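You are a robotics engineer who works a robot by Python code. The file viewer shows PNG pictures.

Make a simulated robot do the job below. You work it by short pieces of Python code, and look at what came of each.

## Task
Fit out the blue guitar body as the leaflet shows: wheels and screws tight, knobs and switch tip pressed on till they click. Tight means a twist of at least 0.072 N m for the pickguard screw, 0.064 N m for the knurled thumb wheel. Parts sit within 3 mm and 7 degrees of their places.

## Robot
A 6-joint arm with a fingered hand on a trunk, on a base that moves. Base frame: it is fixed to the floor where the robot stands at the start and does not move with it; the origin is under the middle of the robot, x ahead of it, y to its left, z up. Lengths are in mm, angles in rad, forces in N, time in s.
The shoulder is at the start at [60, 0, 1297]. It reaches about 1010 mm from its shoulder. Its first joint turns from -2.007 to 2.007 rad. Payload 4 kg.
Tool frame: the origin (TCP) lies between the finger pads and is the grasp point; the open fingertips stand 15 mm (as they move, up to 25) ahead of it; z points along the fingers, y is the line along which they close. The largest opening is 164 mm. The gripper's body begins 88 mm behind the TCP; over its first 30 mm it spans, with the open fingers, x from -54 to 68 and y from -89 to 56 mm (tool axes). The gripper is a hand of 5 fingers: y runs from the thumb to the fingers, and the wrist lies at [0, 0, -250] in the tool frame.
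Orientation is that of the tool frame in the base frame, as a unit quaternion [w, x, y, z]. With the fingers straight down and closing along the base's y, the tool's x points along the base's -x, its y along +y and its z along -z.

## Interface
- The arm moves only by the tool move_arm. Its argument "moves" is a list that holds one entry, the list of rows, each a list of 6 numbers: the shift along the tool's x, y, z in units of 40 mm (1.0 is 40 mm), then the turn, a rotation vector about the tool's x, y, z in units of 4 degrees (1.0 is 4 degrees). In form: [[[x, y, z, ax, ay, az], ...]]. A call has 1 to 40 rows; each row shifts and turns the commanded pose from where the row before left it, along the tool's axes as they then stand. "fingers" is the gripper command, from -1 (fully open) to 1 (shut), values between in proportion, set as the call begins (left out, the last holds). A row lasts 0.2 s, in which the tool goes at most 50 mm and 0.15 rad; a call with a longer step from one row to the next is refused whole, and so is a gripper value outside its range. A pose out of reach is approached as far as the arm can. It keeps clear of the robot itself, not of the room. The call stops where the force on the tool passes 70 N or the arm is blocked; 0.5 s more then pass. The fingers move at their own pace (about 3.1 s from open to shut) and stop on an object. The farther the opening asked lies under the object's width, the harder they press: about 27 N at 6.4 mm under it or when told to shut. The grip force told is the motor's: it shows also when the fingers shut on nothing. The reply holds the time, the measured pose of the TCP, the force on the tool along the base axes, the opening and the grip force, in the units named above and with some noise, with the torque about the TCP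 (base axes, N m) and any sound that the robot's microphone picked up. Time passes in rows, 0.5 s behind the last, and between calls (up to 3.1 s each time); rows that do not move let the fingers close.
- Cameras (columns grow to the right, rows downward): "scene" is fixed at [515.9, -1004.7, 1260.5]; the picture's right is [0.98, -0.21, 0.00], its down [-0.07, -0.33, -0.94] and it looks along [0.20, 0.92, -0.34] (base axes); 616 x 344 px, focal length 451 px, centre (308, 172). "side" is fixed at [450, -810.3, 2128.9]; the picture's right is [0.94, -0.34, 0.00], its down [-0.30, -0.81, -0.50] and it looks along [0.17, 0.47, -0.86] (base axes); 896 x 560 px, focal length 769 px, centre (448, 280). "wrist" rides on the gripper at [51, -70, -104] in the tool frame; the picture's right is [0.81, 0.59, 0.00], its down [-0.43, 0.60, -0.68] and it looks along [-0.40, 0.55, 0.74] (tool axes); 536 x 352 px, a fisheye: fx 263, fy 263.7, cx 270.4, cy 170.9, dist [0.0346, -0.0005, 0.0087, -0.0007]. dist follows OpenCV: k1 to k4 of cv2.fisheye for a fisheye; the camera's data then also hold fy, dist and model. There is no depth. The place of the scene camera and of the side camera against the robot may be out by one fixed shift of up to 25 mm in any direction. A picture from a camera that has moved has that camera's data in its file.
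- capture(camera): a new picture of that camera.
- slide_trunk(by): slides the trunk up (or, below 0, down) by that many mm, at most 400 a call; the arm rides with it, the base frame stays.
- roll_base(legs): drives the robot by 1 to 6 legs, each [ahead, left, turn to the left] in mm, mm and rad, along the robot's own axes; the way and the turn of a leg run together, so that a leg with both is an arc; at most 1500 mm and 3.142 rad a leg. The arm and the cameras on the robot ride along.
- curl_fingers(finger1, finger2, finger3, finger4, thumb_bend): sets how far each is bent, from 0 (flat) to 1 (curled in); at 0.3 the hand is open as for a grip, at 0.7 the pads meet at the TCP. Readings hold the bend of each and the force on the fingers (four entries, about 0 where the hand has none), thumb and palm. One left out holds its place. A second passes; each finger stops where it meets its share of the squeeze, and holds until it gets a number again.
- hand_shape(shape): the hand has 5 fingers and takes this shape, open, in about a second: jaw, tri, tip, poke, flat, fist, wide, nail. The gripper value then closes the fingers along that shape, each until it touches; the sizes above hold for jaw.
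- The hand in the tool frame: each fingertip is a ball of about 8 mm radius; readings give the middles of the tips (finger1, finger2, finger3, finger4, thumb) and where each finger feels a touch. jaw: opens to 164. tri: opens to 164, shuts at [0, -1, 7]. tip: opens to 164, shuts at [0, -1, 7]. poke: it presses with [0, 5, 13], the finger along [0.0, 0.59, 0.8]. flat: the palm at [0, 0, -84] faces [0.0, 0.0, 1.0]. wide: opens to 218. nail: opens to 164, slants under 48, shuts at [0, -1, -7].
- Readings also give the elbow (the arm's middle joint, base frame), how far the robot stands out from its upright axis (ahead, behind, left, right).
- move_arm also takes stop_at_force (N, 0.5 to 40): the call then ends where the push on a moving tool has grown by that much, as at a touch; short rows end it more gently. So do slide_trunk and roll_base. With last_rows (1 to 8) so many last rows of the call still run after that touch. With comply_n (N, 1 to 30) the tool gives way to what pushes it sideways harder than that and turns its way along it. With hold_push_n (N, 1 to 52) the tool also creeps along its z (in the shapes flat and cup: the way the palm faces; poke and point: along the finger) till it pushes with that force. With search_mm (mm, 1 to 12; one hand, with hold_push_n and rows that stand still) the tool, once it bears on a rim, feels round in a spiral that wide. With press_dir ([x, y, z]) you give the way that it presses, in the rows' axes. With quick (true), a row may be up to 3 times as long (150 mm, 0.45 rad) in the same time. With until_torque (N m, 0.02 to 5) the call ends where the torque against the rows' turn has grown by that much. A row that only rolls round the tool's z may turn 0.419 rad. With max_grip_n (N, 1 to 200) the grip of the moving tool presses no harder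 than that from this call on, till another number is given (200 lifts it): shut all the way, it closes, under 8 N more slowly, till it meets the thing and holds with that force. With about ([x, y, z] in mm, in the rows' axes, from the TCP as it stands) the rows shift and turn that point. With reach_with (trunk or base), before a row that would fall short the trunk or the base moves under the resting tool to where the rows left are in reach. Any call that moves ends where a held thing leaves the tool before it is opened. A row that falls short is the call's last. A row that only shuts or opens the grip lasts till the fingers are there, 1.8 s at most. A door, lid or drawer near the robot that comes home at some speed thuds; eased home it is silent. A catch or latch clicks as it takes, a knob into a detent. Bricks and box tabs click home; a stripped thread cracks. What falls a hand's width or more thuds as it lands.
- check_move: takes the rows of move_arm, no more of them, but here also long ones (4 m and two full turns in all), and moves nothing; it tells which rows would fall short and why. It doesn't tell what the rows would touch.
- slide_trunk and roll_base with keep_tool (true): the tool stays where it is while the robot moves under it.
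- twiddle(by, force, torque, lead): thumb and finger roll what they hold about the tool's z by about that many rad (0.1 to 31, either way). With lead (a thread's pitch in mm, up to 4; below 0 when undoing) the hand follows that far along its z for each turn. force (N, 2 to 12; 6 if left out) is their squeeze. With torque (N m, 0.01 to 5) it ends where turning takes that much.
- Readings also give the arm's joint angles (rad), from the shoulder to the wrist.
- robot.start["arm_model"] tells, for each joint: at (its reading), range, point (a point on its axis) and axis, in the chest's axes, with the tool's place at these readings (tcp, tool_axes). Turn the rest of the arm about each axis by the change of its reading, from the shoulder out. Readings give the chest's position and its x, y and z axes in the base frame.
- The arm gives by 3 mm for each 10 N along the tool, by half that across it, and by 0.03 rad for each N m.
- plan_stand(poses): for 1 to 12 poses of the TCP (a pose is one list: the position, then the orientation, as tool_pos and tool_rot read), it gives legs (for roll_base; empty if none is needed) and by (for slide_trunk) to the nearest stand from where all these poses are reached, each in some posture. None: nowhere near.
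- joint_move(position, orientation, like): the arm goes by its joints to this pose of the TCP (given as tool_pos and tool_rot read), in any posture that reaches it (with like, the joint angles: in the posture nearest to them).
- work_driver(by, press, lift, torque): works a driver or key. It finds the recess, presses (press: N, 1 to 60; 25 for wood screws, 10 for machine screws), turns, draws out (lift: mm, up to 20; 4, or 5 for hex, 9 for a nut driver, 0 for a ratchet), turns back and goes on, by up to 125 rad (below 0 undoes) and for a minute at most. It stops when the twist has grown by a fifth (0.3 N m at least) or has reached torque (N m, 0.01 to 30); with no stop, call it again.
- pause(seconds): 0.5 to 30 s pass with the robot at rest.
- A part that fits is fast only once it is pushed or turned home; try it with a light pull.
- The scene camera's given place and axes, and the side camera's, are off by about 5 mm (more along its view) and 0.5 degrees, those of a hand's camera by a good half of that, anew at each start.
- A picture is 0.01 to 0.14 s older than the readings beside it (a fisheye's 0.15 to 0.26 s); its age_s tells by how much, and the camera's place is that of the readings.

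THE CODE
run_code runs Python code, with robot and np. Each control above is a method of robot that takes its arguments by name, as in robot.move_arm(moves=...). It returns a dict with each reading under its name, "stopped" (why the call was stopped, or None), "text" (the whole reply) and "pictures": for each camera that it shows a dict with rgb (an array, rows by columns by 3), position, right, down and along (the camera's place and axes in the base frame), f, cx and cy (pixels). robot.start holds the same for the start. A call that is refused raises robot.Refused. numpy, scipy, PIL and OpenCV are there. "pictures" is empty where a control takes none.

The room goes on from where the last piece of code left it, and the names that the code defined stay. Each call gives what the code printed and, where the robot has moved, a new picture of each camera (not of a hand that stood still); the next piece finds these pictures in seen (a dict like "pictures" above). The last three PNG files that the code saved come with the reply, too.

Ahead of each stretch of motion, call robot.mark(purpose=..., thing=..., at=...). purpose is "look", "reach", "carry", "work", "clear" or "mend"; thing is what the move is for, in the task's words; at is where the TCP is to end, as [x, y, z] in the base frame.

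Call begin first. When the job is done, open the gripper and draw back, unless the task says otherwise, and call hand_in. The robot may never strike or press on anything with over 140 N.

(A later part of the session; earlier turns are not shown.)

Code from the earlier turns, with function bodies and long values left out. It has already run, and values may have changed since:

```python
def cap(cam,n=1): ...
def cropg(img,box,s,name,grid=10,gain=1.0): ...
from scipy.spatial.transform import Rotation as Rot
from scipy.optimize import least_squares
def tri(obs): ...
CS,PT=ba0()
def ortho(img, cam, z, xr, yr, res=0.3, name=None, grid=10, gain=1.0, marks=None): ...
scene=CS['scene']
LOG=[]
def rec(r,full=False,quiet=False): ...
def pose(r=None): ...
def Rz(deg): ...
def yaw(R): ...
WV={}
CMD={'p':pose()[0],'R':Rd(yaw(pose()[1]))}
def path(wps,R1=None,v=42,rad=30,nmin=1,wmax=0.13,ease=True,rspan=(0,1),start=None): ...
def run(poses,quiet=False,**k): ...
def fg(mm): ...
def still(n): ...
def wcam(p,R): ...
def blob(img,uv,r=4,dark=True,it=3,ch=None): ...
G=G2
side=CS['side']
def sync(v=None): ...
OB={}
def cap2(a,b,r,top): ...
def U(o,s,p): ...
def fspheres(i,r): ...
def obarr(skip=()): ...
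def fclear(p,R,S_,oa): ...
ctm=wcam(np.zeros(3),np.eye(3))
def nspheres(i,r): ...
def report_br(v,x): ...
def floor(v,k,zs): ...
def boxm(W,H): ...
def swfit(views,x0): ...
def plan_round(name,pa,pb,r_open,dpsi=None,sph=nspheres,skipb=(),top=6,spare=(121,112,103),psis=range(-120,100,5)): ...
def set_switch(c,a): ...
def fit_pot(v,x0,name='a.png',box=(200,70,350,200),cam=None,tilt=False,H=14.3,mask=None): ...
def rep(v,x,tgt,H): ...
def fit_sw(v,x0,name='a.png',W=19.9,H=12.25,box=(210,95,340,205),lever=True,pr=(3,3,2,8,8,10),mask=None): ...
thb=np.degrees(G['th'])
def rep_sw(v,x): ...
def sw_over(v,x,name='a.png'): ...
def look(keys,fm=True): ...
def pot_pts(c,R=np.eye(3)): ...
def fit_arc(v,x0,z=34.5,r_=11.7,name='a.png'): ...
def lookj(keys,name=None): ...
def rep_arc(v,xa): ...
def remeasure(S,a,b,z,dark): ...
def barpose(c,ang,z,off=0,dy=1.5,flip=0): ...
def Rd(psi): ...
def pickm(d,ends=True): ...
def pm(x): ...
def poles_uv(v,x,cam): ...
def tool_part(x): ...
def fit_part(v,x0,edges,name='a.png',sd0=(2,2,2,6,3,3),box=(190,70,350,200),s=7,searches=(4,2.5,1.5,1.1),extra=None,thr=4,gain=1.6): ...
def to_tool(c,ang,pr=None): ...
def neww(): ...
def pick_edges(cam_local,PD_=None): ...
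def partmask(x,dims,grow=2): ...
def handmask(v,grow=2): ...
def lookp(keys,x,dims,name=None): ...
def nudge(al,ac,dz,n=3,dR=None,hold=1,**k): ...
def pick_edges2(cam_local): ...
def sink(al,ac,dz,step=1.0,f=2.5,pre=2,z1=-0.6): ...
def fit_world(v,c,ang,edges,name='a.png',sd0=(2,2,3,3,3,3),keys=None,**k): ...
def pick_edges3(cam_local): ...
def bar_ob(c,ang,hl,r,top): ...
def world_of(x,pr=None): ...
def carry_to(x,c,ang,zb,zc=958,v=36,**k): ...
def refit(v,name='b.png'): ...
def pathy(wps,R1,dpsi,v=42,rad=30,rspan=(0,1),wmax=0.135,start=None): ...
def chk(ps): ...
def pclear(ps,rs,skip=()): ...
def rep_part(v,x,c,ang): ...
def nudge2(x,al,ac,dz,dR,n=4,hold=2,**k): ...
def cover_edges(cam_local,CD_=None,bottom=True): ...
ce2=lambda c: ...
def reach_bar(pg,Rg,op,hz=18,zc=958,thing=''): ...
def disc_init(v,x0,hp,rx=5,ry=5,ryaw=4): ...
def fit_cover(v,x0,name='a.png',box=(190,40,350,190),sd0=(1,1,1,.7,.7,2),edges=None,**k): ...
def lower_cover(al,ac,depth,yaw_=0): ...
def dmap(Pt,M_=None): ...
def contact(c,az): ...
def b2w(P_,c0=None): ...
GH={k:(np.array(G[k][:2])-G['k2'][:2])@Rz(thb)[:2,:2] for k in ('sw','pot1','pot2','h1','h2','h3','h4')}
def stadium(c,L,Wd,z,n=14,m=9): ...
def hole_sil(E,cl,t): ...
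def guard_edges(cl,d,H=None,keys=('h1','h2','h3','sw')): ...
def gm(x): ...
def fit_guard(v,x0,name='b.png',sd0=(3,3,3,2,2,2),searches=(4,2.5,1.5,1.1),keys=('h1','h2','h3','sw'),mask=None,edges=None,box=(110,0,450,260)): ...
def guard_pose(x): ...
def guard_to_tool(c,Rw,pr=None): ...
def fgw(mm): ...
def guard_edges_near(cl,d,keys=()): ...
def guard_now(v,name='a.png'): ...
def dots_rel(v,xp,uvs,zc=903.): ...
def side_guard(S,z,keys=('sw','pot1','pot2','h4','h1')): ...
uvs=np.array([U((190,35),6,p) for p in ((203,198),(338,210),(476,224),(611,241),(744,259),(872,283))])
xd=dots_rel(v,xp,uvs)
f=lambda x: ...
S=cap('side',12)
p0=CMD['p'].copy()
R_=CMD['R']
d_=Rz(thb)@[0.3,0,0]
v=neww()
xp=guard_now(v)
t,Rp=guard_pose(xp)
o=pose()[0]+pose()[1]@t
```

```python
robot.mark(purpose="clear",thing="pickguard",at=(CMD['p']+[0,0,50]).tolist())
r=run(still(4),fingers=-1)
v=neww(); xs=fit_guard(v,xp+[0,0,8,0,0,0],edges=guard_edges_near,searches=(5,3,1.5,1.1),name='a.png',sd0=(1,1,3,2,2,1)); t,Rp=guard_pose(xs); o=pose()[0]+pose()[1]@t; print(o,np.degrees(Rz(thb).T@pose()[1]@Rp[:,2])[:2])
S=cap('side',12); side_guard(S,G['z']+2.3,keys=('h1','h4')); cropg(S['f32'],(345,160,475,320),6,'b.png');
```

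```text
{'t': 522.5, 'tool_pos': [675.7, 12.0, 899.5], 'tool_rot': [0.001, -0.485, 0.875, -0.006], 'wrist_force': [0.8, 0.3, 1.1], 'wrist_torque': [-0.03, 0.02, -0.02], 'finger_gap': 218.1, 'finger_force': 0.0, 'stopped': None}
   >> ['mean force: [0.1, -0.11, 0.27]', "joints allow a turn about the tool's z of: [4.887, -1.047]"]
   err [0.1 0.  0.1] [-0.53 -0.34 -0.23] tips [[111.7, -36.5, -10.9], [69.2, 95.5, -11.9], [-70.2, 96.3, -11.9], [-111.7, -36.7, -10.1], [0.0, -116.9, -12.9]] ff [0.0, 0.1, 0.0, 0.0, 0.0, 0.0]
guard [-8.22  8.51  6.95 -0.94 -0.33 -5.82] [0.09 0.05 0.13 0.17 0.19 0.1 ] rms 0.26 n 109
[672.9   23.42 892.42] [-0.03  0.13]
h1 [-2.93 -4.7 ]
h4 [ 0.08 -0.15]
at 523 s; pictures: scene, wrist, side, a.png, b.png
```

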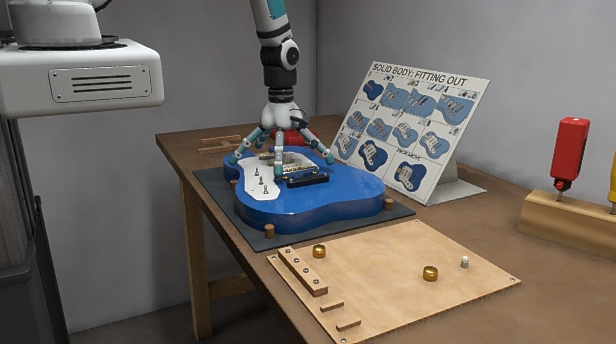

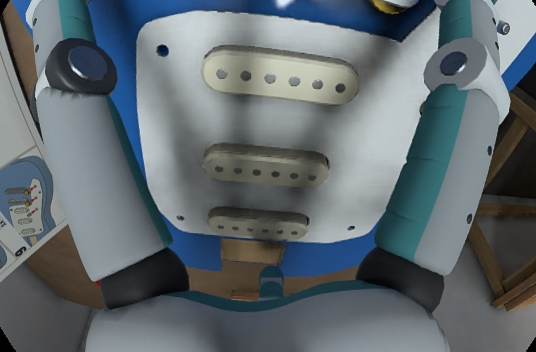

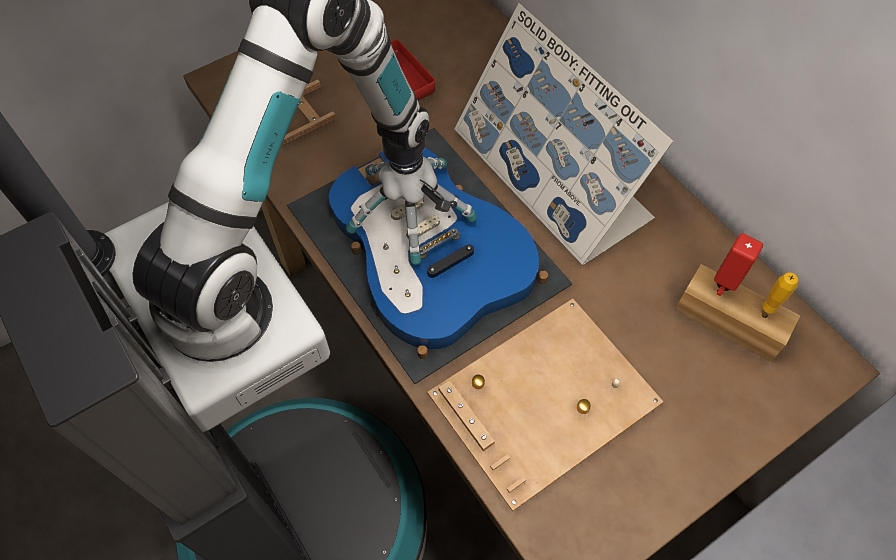

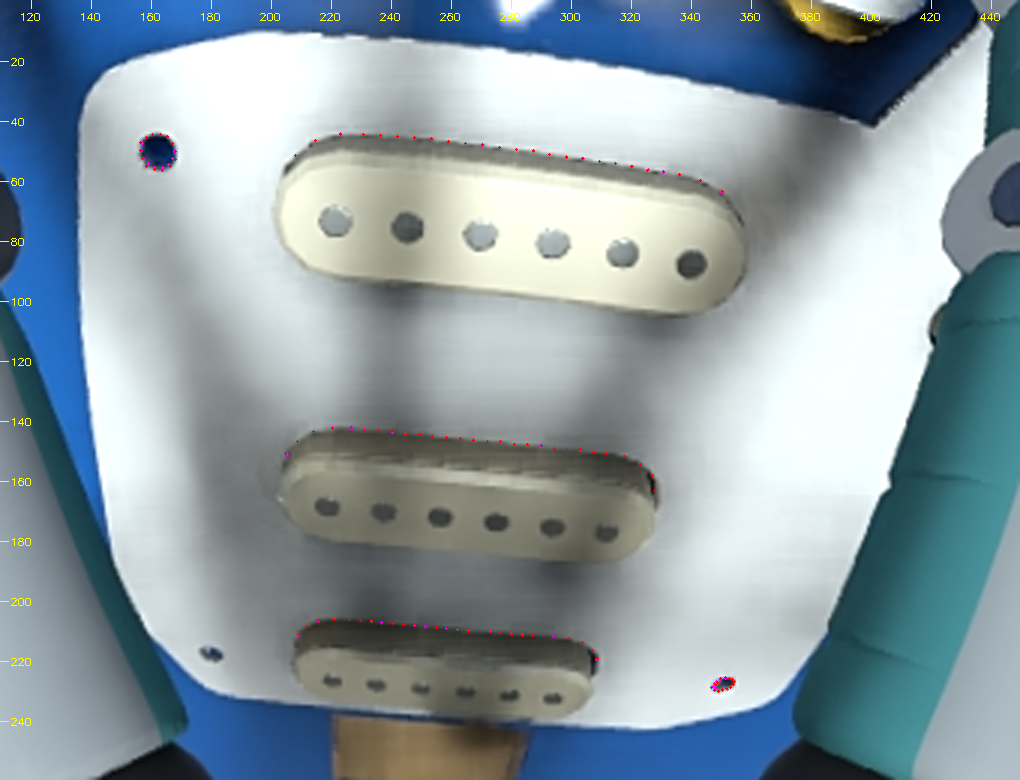

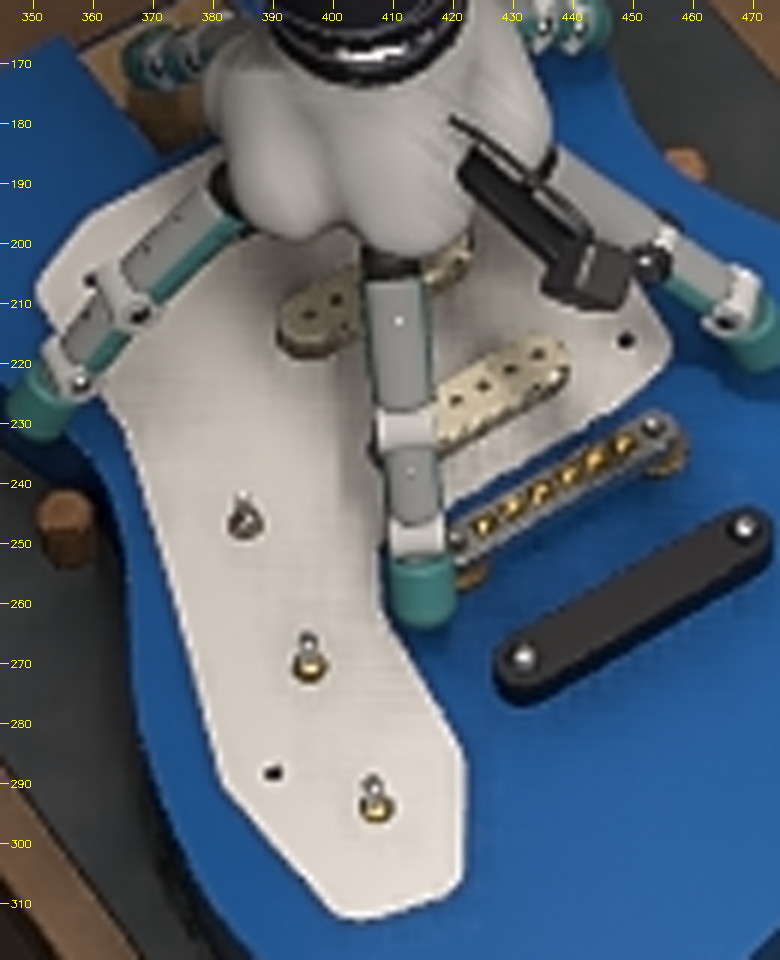

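```python
cropg(WV[v]['f32'],(148,36,178,66),20,'a.png',gain=2.0,grid=5)
SC=cap('scene',24); cropg(SC['f32'],(510,105,616,270),7,'b.png',gain=1.2)
cropg(S['f32'],(670,225,810,365),7,'c.png',gain=1.2);
```

```text
at 523 s; pictures: a.png, b.png, c.png
```

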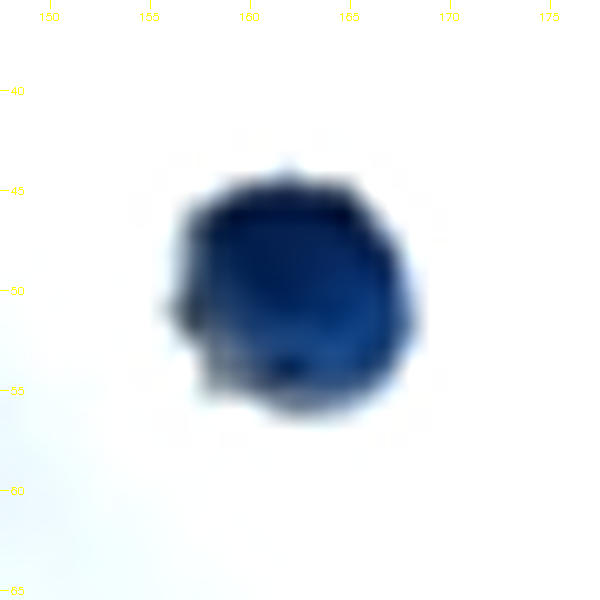

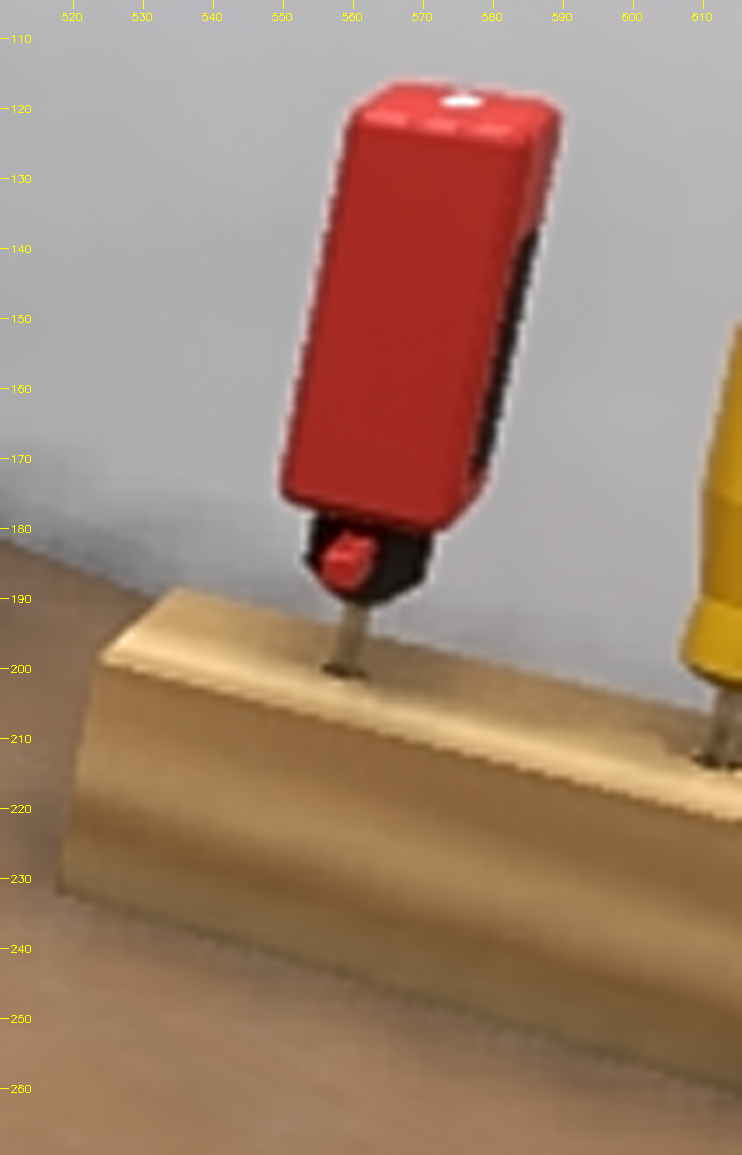

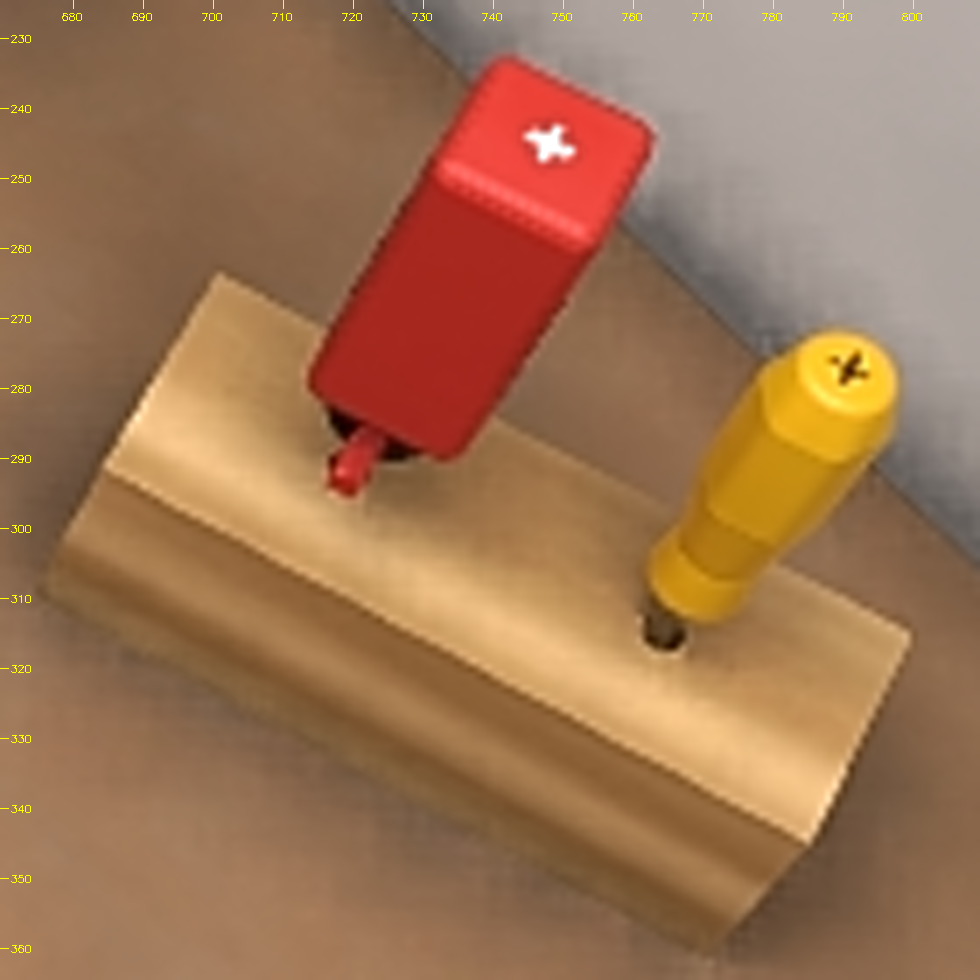

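```python
top=tri([(side,blob(S['f32'],U((670,225),7,(549,144)),5,dark=False,ch=1)),(scene,blob(SC['f32'],U((510,105),7,(462,101)),4,dark=False,ch=1))]); print('top',top)
hole_uv=U((510,105),7,(343,670)); yh=tri([(side,U((670,225),7,(663,632))),(scene,U((510,105),7,(716,759)))]); print('yellow hole',yh)
print('red hole',scene.onz(hole_uv,yh[2]))
print('bar end',tri([(side,U((670,225),7,(345,480))),(scene,U((510,105),7,(340,572)))]))
print('top corners',[side.onz(U((670,225),7,p),top[2]).round(1) for p in ((503,52),(660,128),(592,252),(432,168))])
print('block',[side.onz(U((670,225),7,p),yh[2]).round(1) for p in ((218,272),(912,635),(810,843),(105,467))])
print({k:v_ for k,v_ in LOG[-1].items() if k not in ('text',)})
print(robot.start['arm_model'])
```

```text
top [1135.62 -353.64 1068.25]
yellow hole [1188.48 -420.53  910.31]
red hole [1137.32 -352.48  910.31]
bar end [1115.02 -368.53  946.5 ]
top corners [array([1138.3, -327.4, 1068.3]), array([1161.4, -358.3, 1068.3]), array([1128.8, -382.1, 1068.3]), array([1106.2, -349.7, 1068.3])]
block [array([1136.2, -288.7,  910.3]), array([1247.3, -443. ,  910.3]), array([1191.4, -484. ,  910.3]), array([1079.9, -330.3,  910.3])]
{'stopped': None, 't': 522.5, 'tool_pos': [675.7, 12.0, 899.5], 'tool_rot': [0.001, -0.485, 0.875, -0.006], 'wrist_force': [0.8, 0.3, 1.1], 'mean force': [0.1, -0.11, 0.27], 'wrist_torque': [-0.03, 0.02, -0.02], 'finger_gap': 218.1, 'finger_force': 0.0, 'shape': 'wide', 'bend': [0.0, 0.0, 0.0, 0.0, 0.0], 'finger forces': [0.0, 0.1, 0.0, 0.0, 0.0, 0.0], 'fingertips': [[111.7, -36.5, -10.9], [69.2, 95.5, -11.9], [-70.2, 96.3, -11.9], [-111.7, -36.7, -10.1], [0.0, -116.9, -12.9]], 'joint angles': [-0.408, 0.777, 0.0, 2.039, -0.033, 0.323, -1.894], 'elbow': [541.2, -89.8, 1519.9], "joints allow a turn about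 the tool's z of": [4.887, -1.047], 'trunk travel left (down, up)': [-825.0, 165.0], 'robot x, y, heading': [265.0, -274.8, 0.251], 'stands out': [589.0, 309.0, 317.0, 308.0], 'chest position': [264.8, -271.0, 1295.9], 'chest axes': [[0.969, 0.247, -0.0015], [-0.247, 0.969, -0.0016], [0.001, 0.0019, 1.0]]}
{'at': [0.65886, 0.21153, 0.0, 1.95163, -0.00017, 0.97843, -2.22948], 'range': [[-1.95477, 1.95477], [-0.31416, 2.70526], [0.0, 0.0], [0.03491, 2.56563], [-2.86234, 2.86234], [-1.41372, 1.41372], [-3.00197, 3.00197]], 'point': [[59.0, 0.1, -99.6], [58.9, 0.1, 0.4], [76.4, -13.5, 103.9], [147.3, -68.5, 337.2], [249.4, -147.5, 297.4], [429.8, -287.2, 144.1], [429.9, -287.2, 74.1]], 'axis': [[0.0009, -0.0001, -1.0], [0.6122, 0.7907, 0.0005], [0.0, 0.0, 0.0], [0.6122, 0.7907, 0.0005], [0.6565, -0.5079, -0.5577], [0.6121, 0.7908, 0.0004], [0.0008, -0.0002, -1.0]], 'slides': [False, False, False, False, False, False, False], 'tcp': [430.0, -287.2, -105.9], 'tool_axes': [[-1.0, 0.0001, -0.0008], [0.0001, 1.0, -0.0002], [0.0008, -0.0002, -1.0]]}
at 523 s; pictures: none, as the robot has not moved
```

```python
def quat(R): q_=Rot.from_matrix(R).as_quat(); return [float(q_[3]),*map(float,q_[:3])]
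def PQ(p,psi): return [*map(float,p),*quat(Rd(psi))]
DRV=np.array([1136.3,-353.]); LT=125
drv=[PQ([*DRV,983],35.8),PQ([*DRV,1090],35.8)]
scr=[PQ([*PT[k][:2],861+LT+dz],-40) for k in ('s1','s4') for dz in (0,45)]
hol=[PQ([*b2w(GH[k]),892+LT+dz],-20) for k,dz in (('h1',0),('h2',0),('h2',45),('h3',0),('h4',0),('h4',45))]
for nm,P_ in (('driver',drv),('screws+holes',scr+hol),('all',drv+scr+hol)):
    r=robot.plan_stand(poses=P_); print(nm,r['text'][:500])
```

```text
driver legs: [[225.0, -75.0, 0.0]]
by: 0.0
screws+holes legs: []
by: 100.0
all legs: None
by: None
at 523 s; pictures: scene, wrist, side
```

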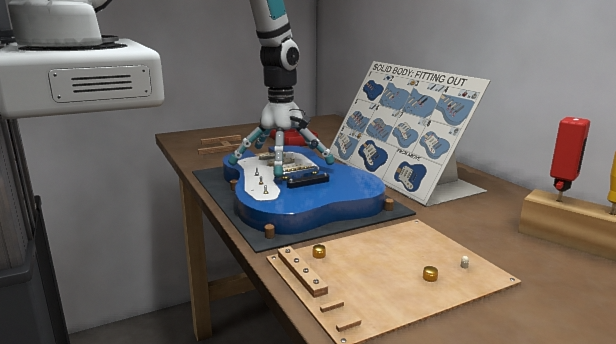

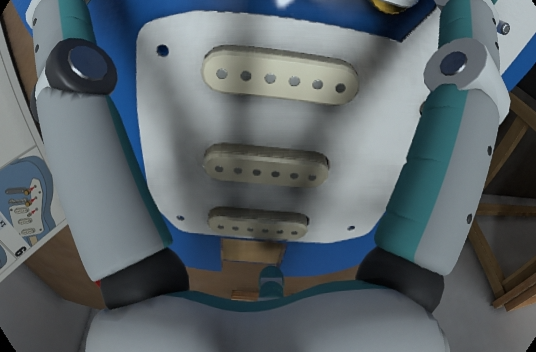

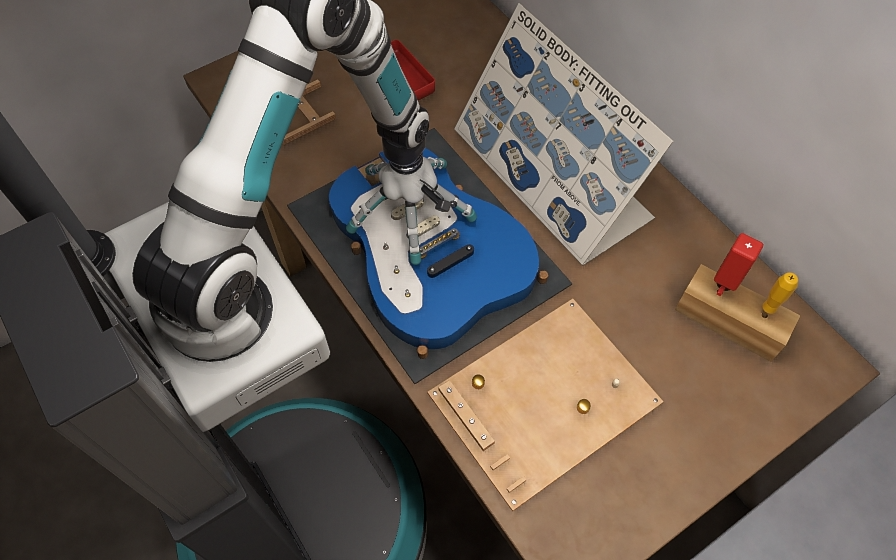

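```python
def uvz(P_): P_=np.array(P_); return np.r_[Rz(thb)[:2,:2].T@P_[:2],P_[2]].round(0)
def fromuv(u,v_,z): return np.r_[Rz(thb)[:2,:2]@[u,v_],z]
for a_,b_ in (((519,3),(372,62)),((674,141),(491,80)),((584,263),(427,206)),((456,131),(328,153))):
    X=tri([(side,np.array(a_,float)),(scene,np.array(b_,float))]); print(X.round(0),uvz(X))
print(uvz([*DRV,1067]),uvz(pose()[0]))
```

```text
[ 988.  265. 1102.] [1023.   11. 1102.]
[1103. -143. 1104.] [1033. -413. 1104.]
[ 964. -178.  840.] [ 889. -413.  840.]
[843. 210. 850.] [869.  -6. 850.]
[1013. -625. 1067.] [ 657. -157.  900.]
at 523 s; pictures: none, as the robot has not moved
```

```python
robot.mark(purpose="clear",thing="pickguard",at=[675.7,12,1040])
r=rec(robot.slide_trunk(by=140)); sync()
robot.mark(purpose="reach",thing="electric screwdriver",at=[*DRV,983])
r=rec(robot.hand_shape(shape='jaw'),quiet=True)
leg=np.array([121.,-47.]); dW=Rz(np.degrees(0.251))[:2,:2]@leg
pre=np.r_[DRV-dW,1112]; print(pre)
ps=path([fromuv(740,-400,1095),pre],Rd(35.8),v=44,rad=120); print(len(ps)); chk(ps)
r=run(ps,fingers=fg(80),max_grip_n=200)
```

```text
{'t': 524.8, 'tool_pos': [675.3, 12.8, 1038.3], 'tool_rot': [0.001, -0.485, 0.875, -0.006], 'wrist_force': [-0.6, 0.0, 1.3], 'wrist_torque': [0.01, -0.01, -0.01], 'finger_gap': 218.1, 'finger_force': 0.1, 'stopped': None}
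[1007.42 -337.53 1112.  ]
14
every row is in reach
fingertips at the last pose, as now bent (base frame): [[954.0, -411.0, 1106.0], [921.0, -311.0, 1106.0], [1008.0, -247.0, 1106.0], [1093.0, -311.0, 1107.0], [1060.0, -411.0, 1105.0]]
{'t': 529.6, 'tool_pos': [1009.7, -338.8, 1113.0], 'tool_rot': [0.002, -0.309, 0.951, 0.002], 'wrist_force': [0.5, 0.0, -0.4], 'wrist_torque': [0.01, 0.02, 0.0], 'finger_gap': 79.9, 'finger_force': 0.1, 'stopped': None}
   >> ["joints allow a turn about the tool's z of: [5.236, -0.698]"]
   err [ 2.28 -1.27  1.  ] [ 0.29 -0.15  0.2 ] tips [[45.9, -14.7, 7.4], [28.8, 38.7, 7.3], [-28.7, 38.8, 6.8], [-44.7, -15.3, 7.1], [0.6, -47.6, 6.6]] ff [0.0, 0.0, 0.0, 0.0, 0.1, 0.0]
at 530 s; pictures: scene, wrist, side
```

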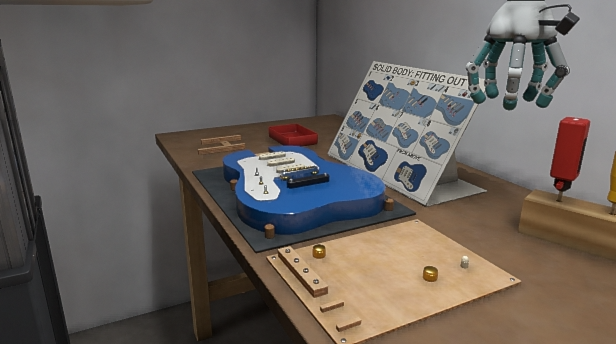

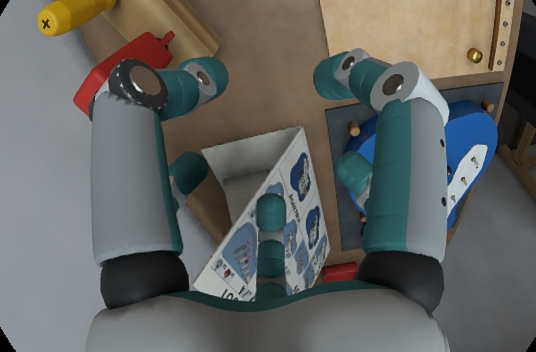

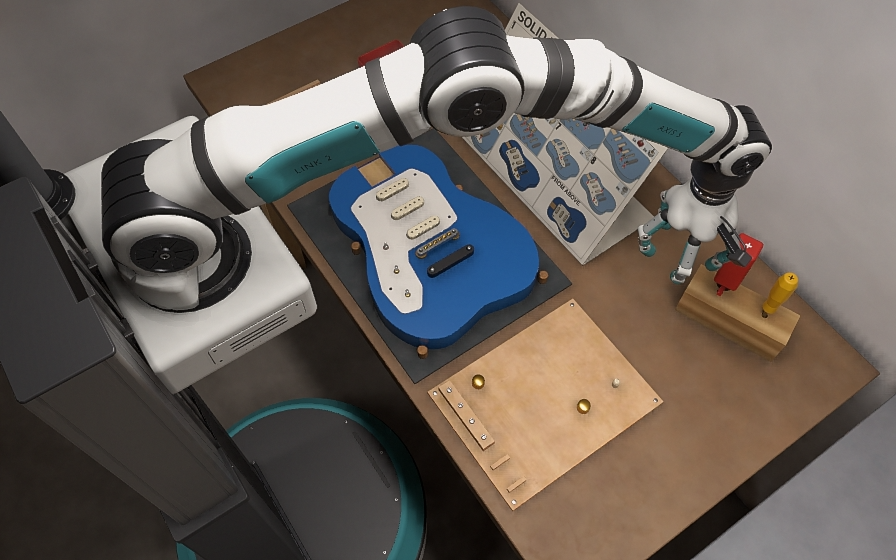

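```python
S=cap('side',24); SG=S; side_guard(S,G['z']+2.3,keys=('h1','h2','h3','h4'))
ortho(S['f32'],side,G['z']+2.3,(560,780),(-200,130),res=0.3,name='a.png',grid=20,marks=[b2w(GH[k]) for k in ('h1','h2','h3','h4')])
print([uvz(side.onz(np.array(p,float),840)) for p in ((720,222),(878,374),(500,15))])
r=rec(robot.roll_base(legs=[[119,-46,0]])); print(r['robot x, y, heading']); sync(); print(yaw(CMD['R']))
v=neww(); cropg(WV[v]['f32'],(140,0,420,240),4,'b.png',gain=1.3);
```

```text
h1 [-1.    0.14]
h2 [-0.94  1.69]
h3 [0.34 1.84]
h4 [ 0.18 -0.07]
[array([1175., -493.,  840.]), array([1174., -891.,  840.]), array([1167.,  237.,  840.])]
{'t': 531.5, 'tool_pos': [1134.6, -352.5, 1110.5], 'tool_rot': [0.001, -0.31, 0.951, 0.002], 'wrist_force': [0.0, 0.8, -0.2], 'wrist_torque': [-0.03, 0.0, 0.01], 'finger_gap': 79.9, 'finger_force': 0.0, 'stopped': None}
[385.2, -288.4, 0.249]
36.10939123326151
at 531 s; pictures: scene, wrist, side, a.png, b.png
```

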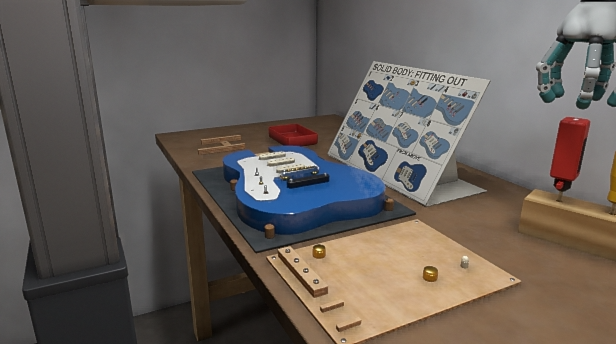

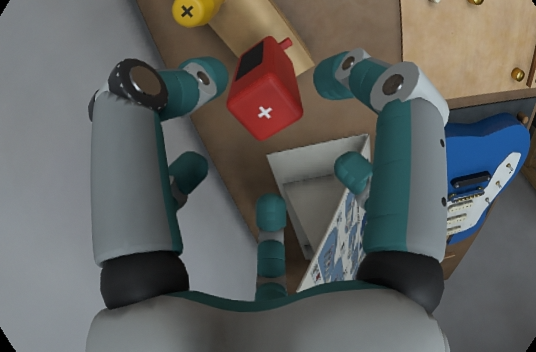

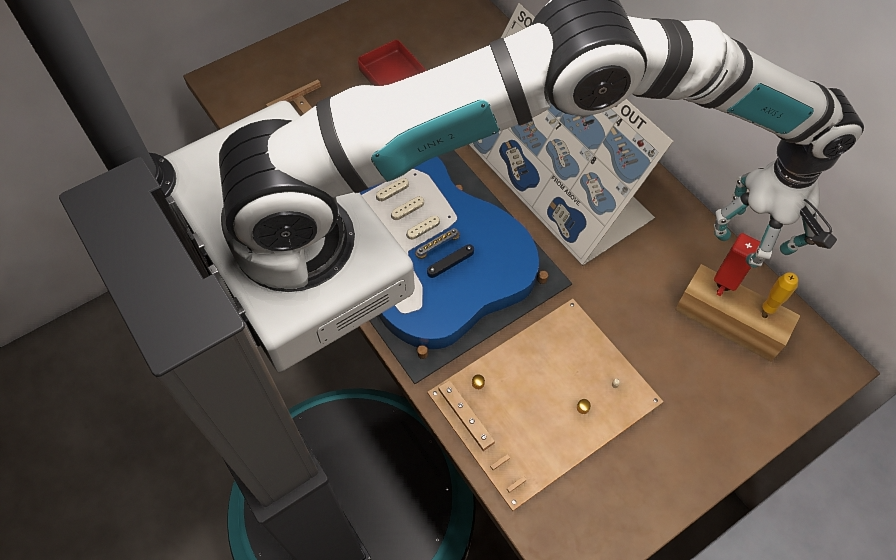

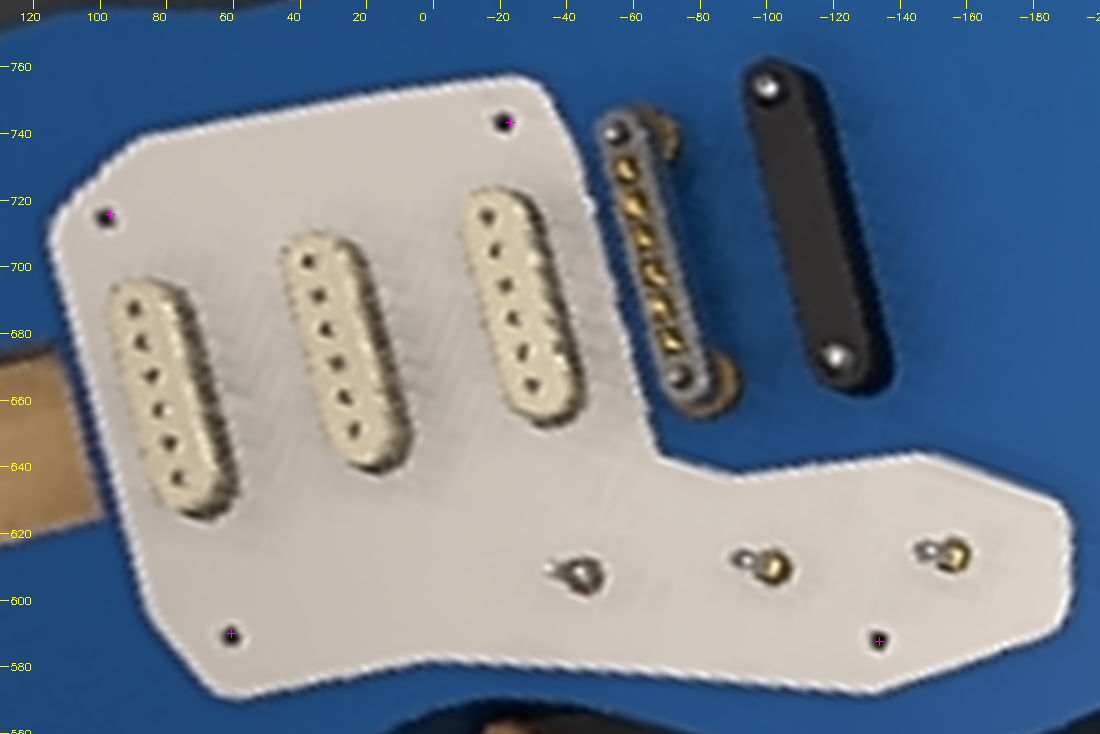

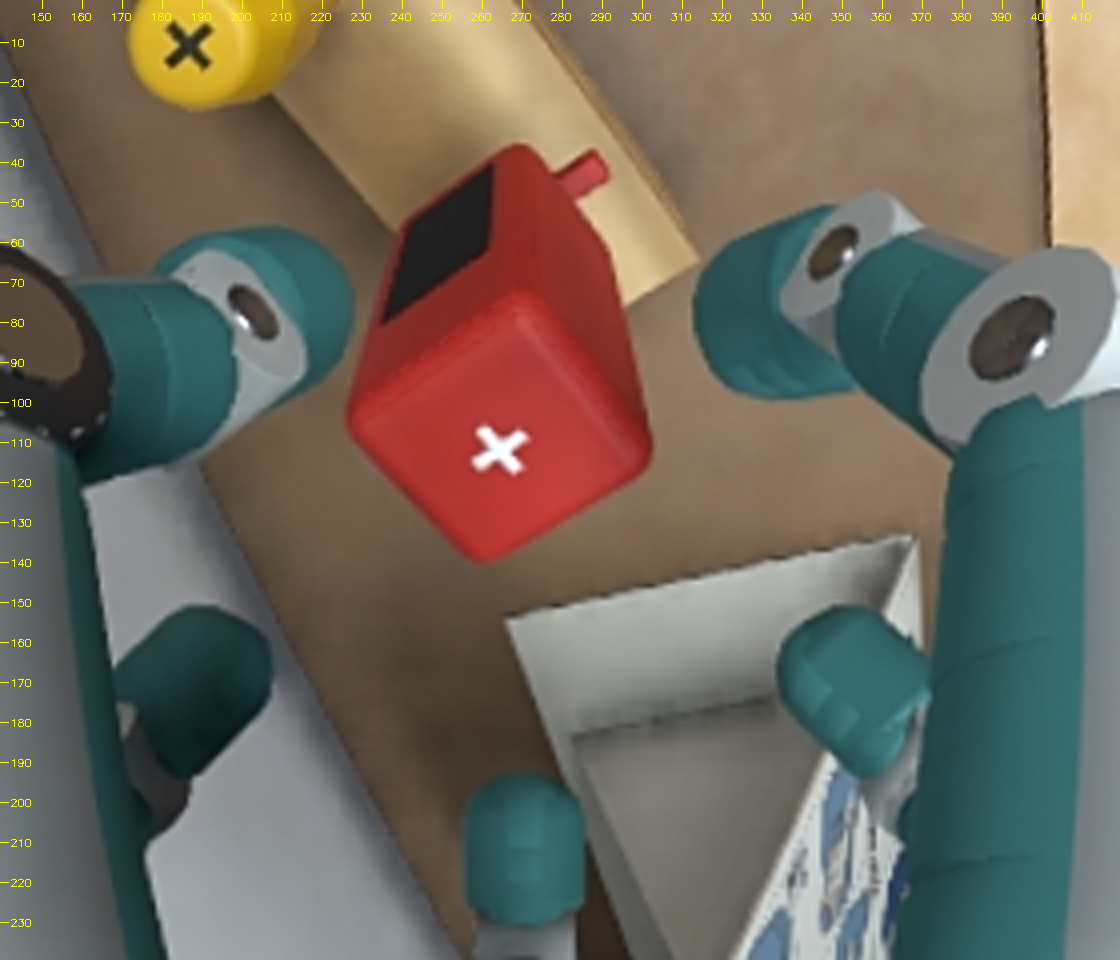

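```python
cam=wcam(*pose()); img=WV[v]['f32']
tr=tri([(side,blob(SG['f32'],U((670,225),7,(549,144)),5,dark=False,ch=1)),(scene,blob(SC['f32'],U((510,105),7,(462,101)),4,dark=False,ch=1)),(cam,U((140,0),4,(500,450)))]); print('red top',tr)
print('wrist only',cam.onz(U((140,0),4,(500,450)),1067),[cam.onz(U((140,0),4,p),1064).round(1) for p in ((345,413),(487,568),(658,450),(520,280))])
ty=tri([(side,U((670,225),7,(850,369))),(cam,U((140,0),4,(188,45)))]); print('yellow top',ty,np.linalg.norm(ty[:2]-tr[:2]))
print('yellow width',np.linalg.norm(cam.onz(U((140,0),4,(128,45)),ty[2]-3)-cam.onz(U((140,0),4,(246,45)),ty[2]-3)),np.linalg.norm(side.onz(U((670,225),7,(757,385)),ty[2]-15)-side.onz(U((670,225),7,(878,445)),ty[2]-15)))
OB['yel']=[cap2(ty,ty,12.5,ty[2]),cap2(ty,ty,14.5,ty[2]-12)]
for z in (983,990,1000):
    print(z,[fclear(np.r_[tr[:2],z],Rd(35.8),fspheres(4,r_),obarr())[0] for r_ in (28,34,38,42,48)])
```

```text
red top [1138.05 -352.12 1066.49]
wrist only [1138.27 -352.49 1067.  ] [array([1163.9, -358.3, 1064. ]), array([1141.1, -326.1, 1064. ]), array([1111.7, -350.9, 1064. ]), array([1134.9, -381.1, 1064. ])]
yellow top [1190.96 -415.73 1033.2 ] 82.74022442852575
yellow width 21.274563189935666 29.660705307828078
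983 [5.2, 2.8, 1.2, -0.4, -2.8]
990 [7.1, 4.6, 3.0, 1.4, -1.2]
1000 [8.5, 6.2, 4.8, 3.4, 0.6]
at 531 s; pictures: none, as the robot has not moved
```

```python
DRV=np.array([1138.2,-352.3]); Rg=Rd(36.5); pg=np.r_[DRV,982.5]+Rg@[0,2.5,0]
ps=path([np.r_[pg[:2],1095],np.r_[pg[:2],1050]],Rg,v=10,rad=10); r=run(ps+[ps[-1]],fingers=fg(55))
v=neww(); cropg(WV[v]['f32'],(140,0,420,280),4,'b.png',gain=1.3)
```

```text
{'t': 533.5, 'tool_pos': [1134.8, -350.4, 1051.3], 'tool_rot': [-0.001, -0.314, 0.949, -0.001], 'wrist_force': [0.5, -1.1, -0.6], 'wrist_torque': [-0.02, -0.01, -0.01], 'finger_gap': 54.8, 'finger_force': 0.0, 'stopped': None}
   >> ["joints allow a turn about the tool's z of: [5.236, -0.698]"]
   err [-1.91 -0.11  1.3 ] [-0.14  0.07  0.12] tips [[33.5, -11.2, 6.6], [21.4, 28.2, 7.4], [-21.2, 29.4, 6.9], [-33.2, -11.6, 6.8], [0.3, -35.5, 7.0]] ff [0.0, 0.0, 0.0, 0.0, 0.0, 0.0]
at 534 s; pictures: scene, wrist, side, b.png
```

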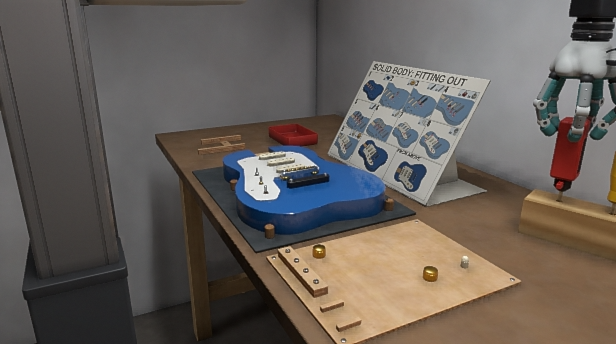

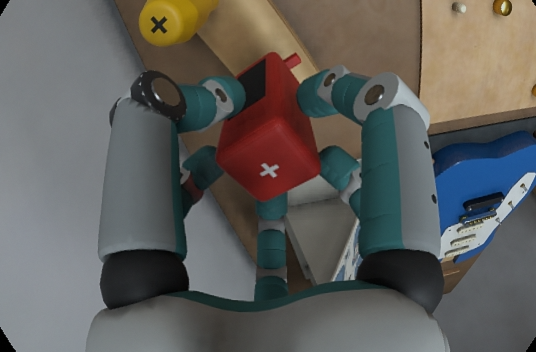

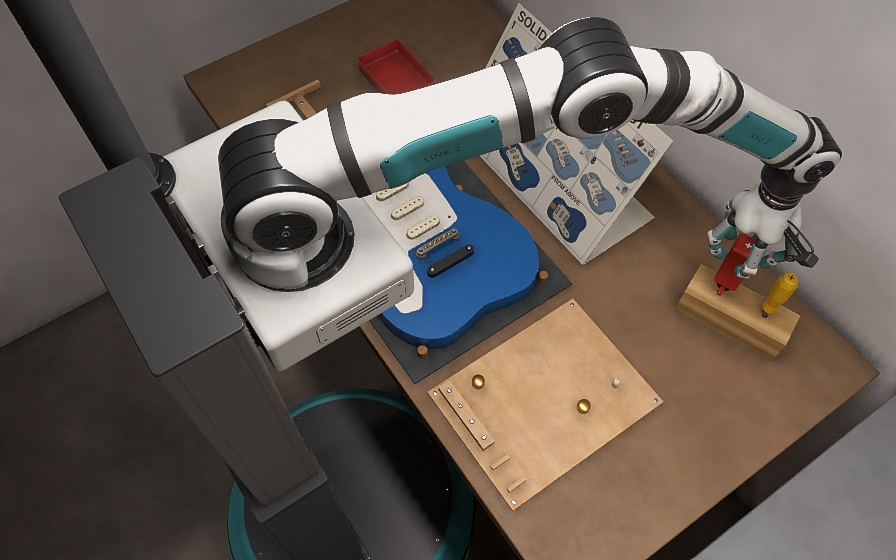

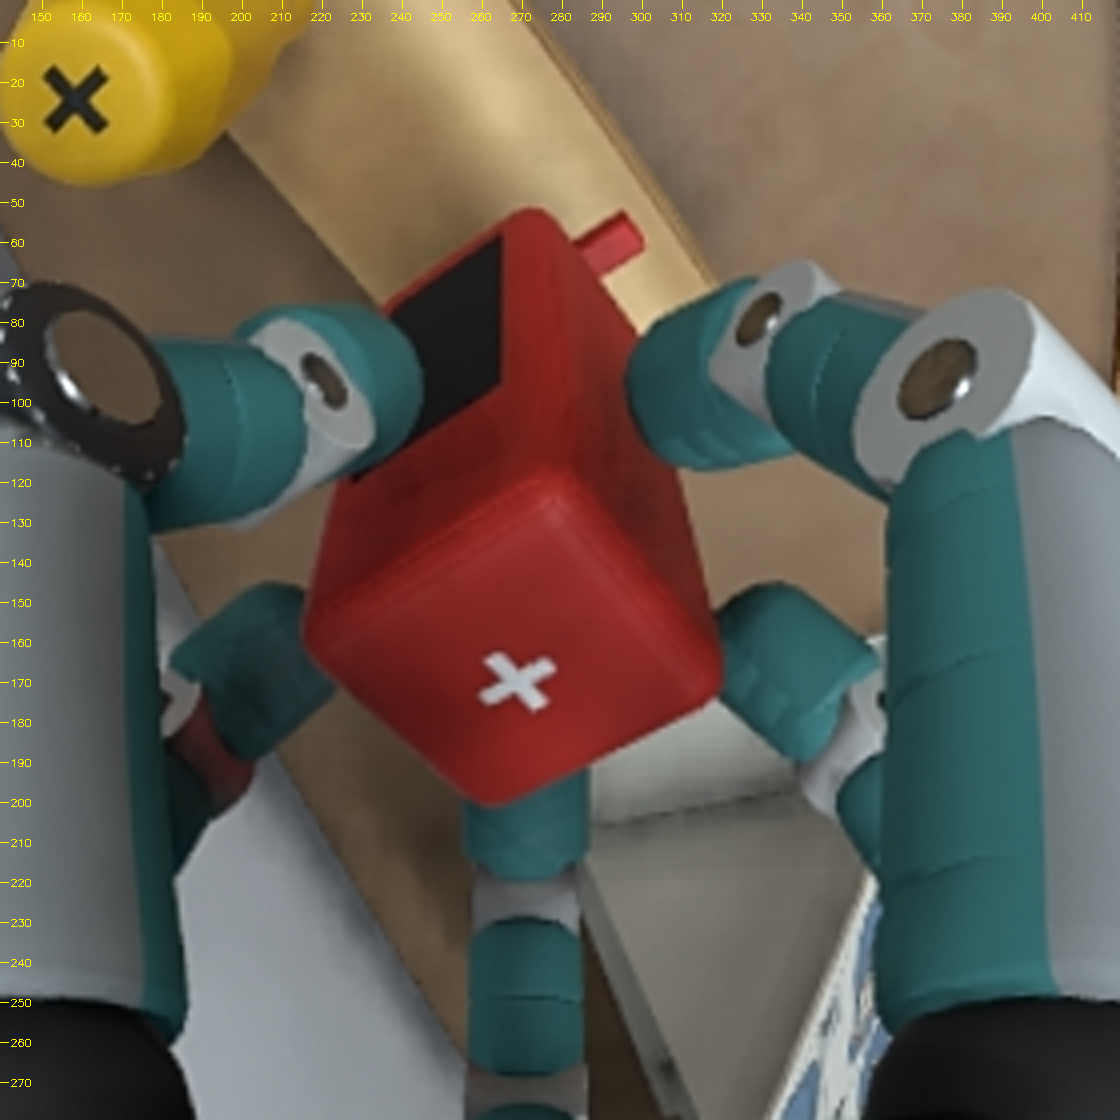

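```python
cam2=wcam(*pose()); X=tri([(cam,U((140,0),4,(500,450))),(cam2,U((140,0),4,(518,682)))]); p,R=pose(); print(X,R.T@(X-p))
Xc=cam2.onz(U((140,0),4,(518,682)),1066.5); print(Xc,R.T@(Xc-p))
ps=path([np.r_[pg[:2],994]],Rg,v=14); r=run(ps)
r=run([(np.r_[pg[:2],z],Rg) for z in (991,988,986,984,982,980,978,976)],stop_at_force=4)
v=neww(); cropg(WV[v]['f32'],(140,0,420,330),3,'b.png',gain=1.3);
```

```text
[1136.41 -351.68 1065.52] [ -0.49  -2.   -14.22]
[1135.4 -352.6 1066.5] [  0.87  -2.15 -15.2 ]
{'t': 535.2, 'tool_pos': [1135.3, -352.5, 994.1], 'tool_rot': [-0.001, -0.314, 0.949, -0.001], 'wrist_force': [-0.6, -0.8, 0.1], 'wrist_torque': [-0.01, 0.01, -0.02], 'finger_gap': 54.8, 'finger_force': 0.0, 'stopped': None}
   >> ["joints allow a turn about the tool's z of: [5.236, -0.698]"]
   err [-1.41 -2.21  0.1 ] [-0.14  0.07  0.12] tips [[33.5, -11.2, 6.6], [21.4, 28.2, 7.4], [-21.2, 29.4, 6.9], [-33.2, -11.6, 6.8], [0.3, -35.5, 7.0]] ff [0.1, 0.1, 0.0, 0.0, 0.0, 0.0]
{'t': 537.2, 'tool_pos': [1134.8, -350.6, 978.4], 'tool_rot': [-0.001, -0.314, 0.949, -0.002], 'wrist_force': [1.3, 0.4, 1.9], 'wrist_torque': [-0.05, 0.02, 0.01], 'finger_gap': 54.8, 'finger_force': 0.2, 'stopped': None}
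   >> ["joints allow a turn about the tool's z of: [5.236, -0.698]"]
   err [-1.91 -0.31  2.4 ] [-0.25  0.04  0.12] tips [[33.5, -11.2, 6.6], [21.4, 28.2, 7.4], [-21.2, 29.4, 6.9], [-33.2, -11.6, 6.8], [0.3, -35.5, 7.0]] ff [0.0, 0.0, 0.0, 0.1, 0.1, 1.4]
at 537 s; pictures: scene, wrist, side, b.png
```

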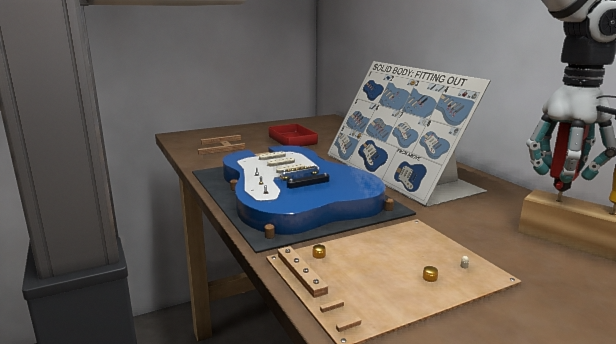

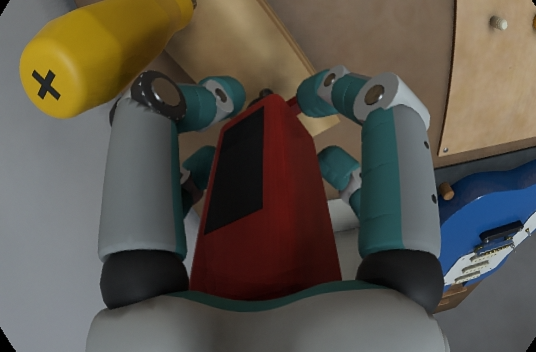

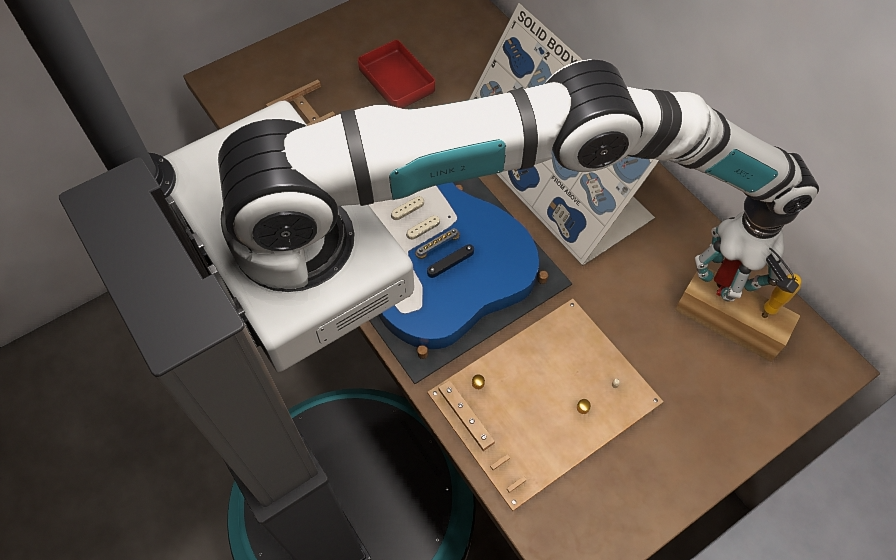

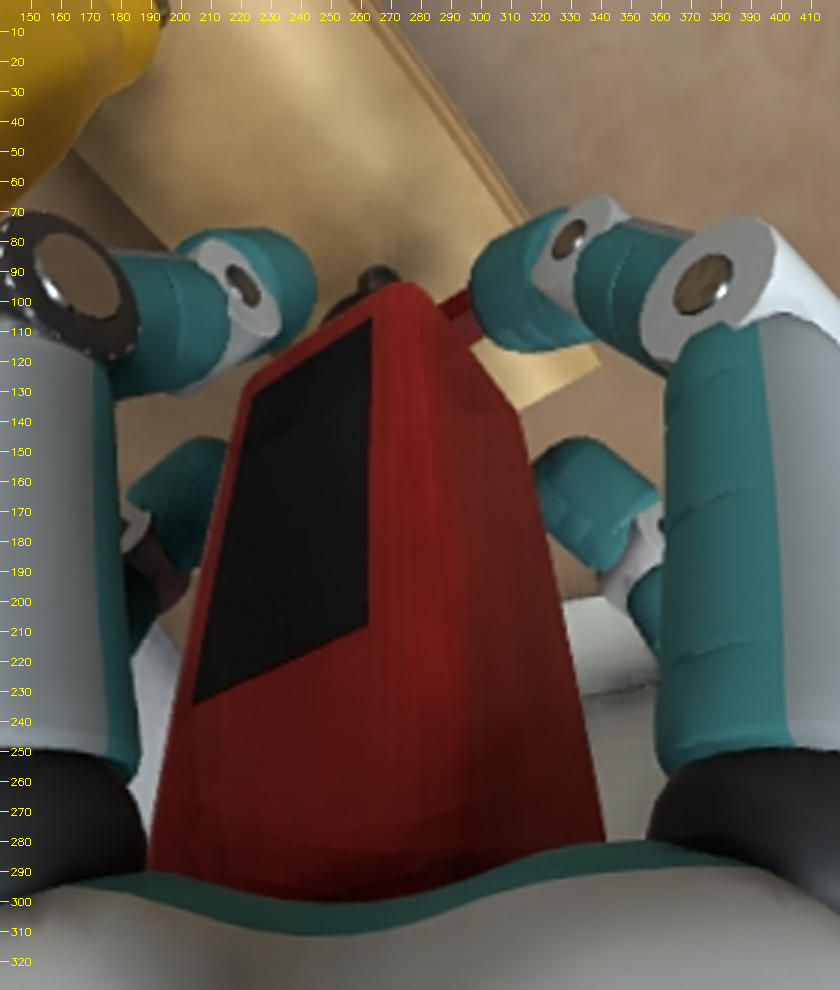

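```python
for z in (10,15,20,25): print(z,ctm.onz(np.array([275.5,94.]),z))
r=run(still(6),fingers=1,max_grip_n=200)
v=neww(); cropg(WV[v]['f32'],(140,0,420,330),3,'b.png',gain=1.3);
```

```text
10 [ 19.64 -22.76  10.  ]
15 [ 18.29 -20.73  15.  ]
20 [ 16.95 -18.71  20.  ]
25 [ 15.6  -16.69  25.  ]
{'t': 538.9, 'tool_pos': [1134.7, -351.6, 976.8], 'tool_rot': [-0.001, -0.314, 0.949, -0.002], 'wrist_force': [-0.6, -0.5, 1.4], 'wrist_torque': [-0.02, -0.04, -0.02], 'finger_gap': 41.4, 'finger_force': 27.0, 'stopped': None}
   >> ['mean force: [0.29, 0.11, 1.52]', 'touch: [[20.1, -7.2, 6.1], [16.3, 20.1, 5.0], [-14.4, 20.4, 5.4], [-22.1, -7.8, 6.1], [0.0, -21.7, 6.1]]', "joints allow a turn about the tool's z of: [5.236, -0.698]"]
   err [-2.01 -1.31  0.8 ] [-0.25  0.04  0.12] tips [[24.9, -7.3, 5.1], [16.0, 25.3, 5.3], [-16.6, 23.4, 5.2], [-27.4, -7.5, 6.6], [0.4, -27.1, 6.0]] ff [22.7, 19.2, 19.5, 23.0, 26.8, 8.8]
at 539 s; pictures: scene, wrist, side, b.png
```

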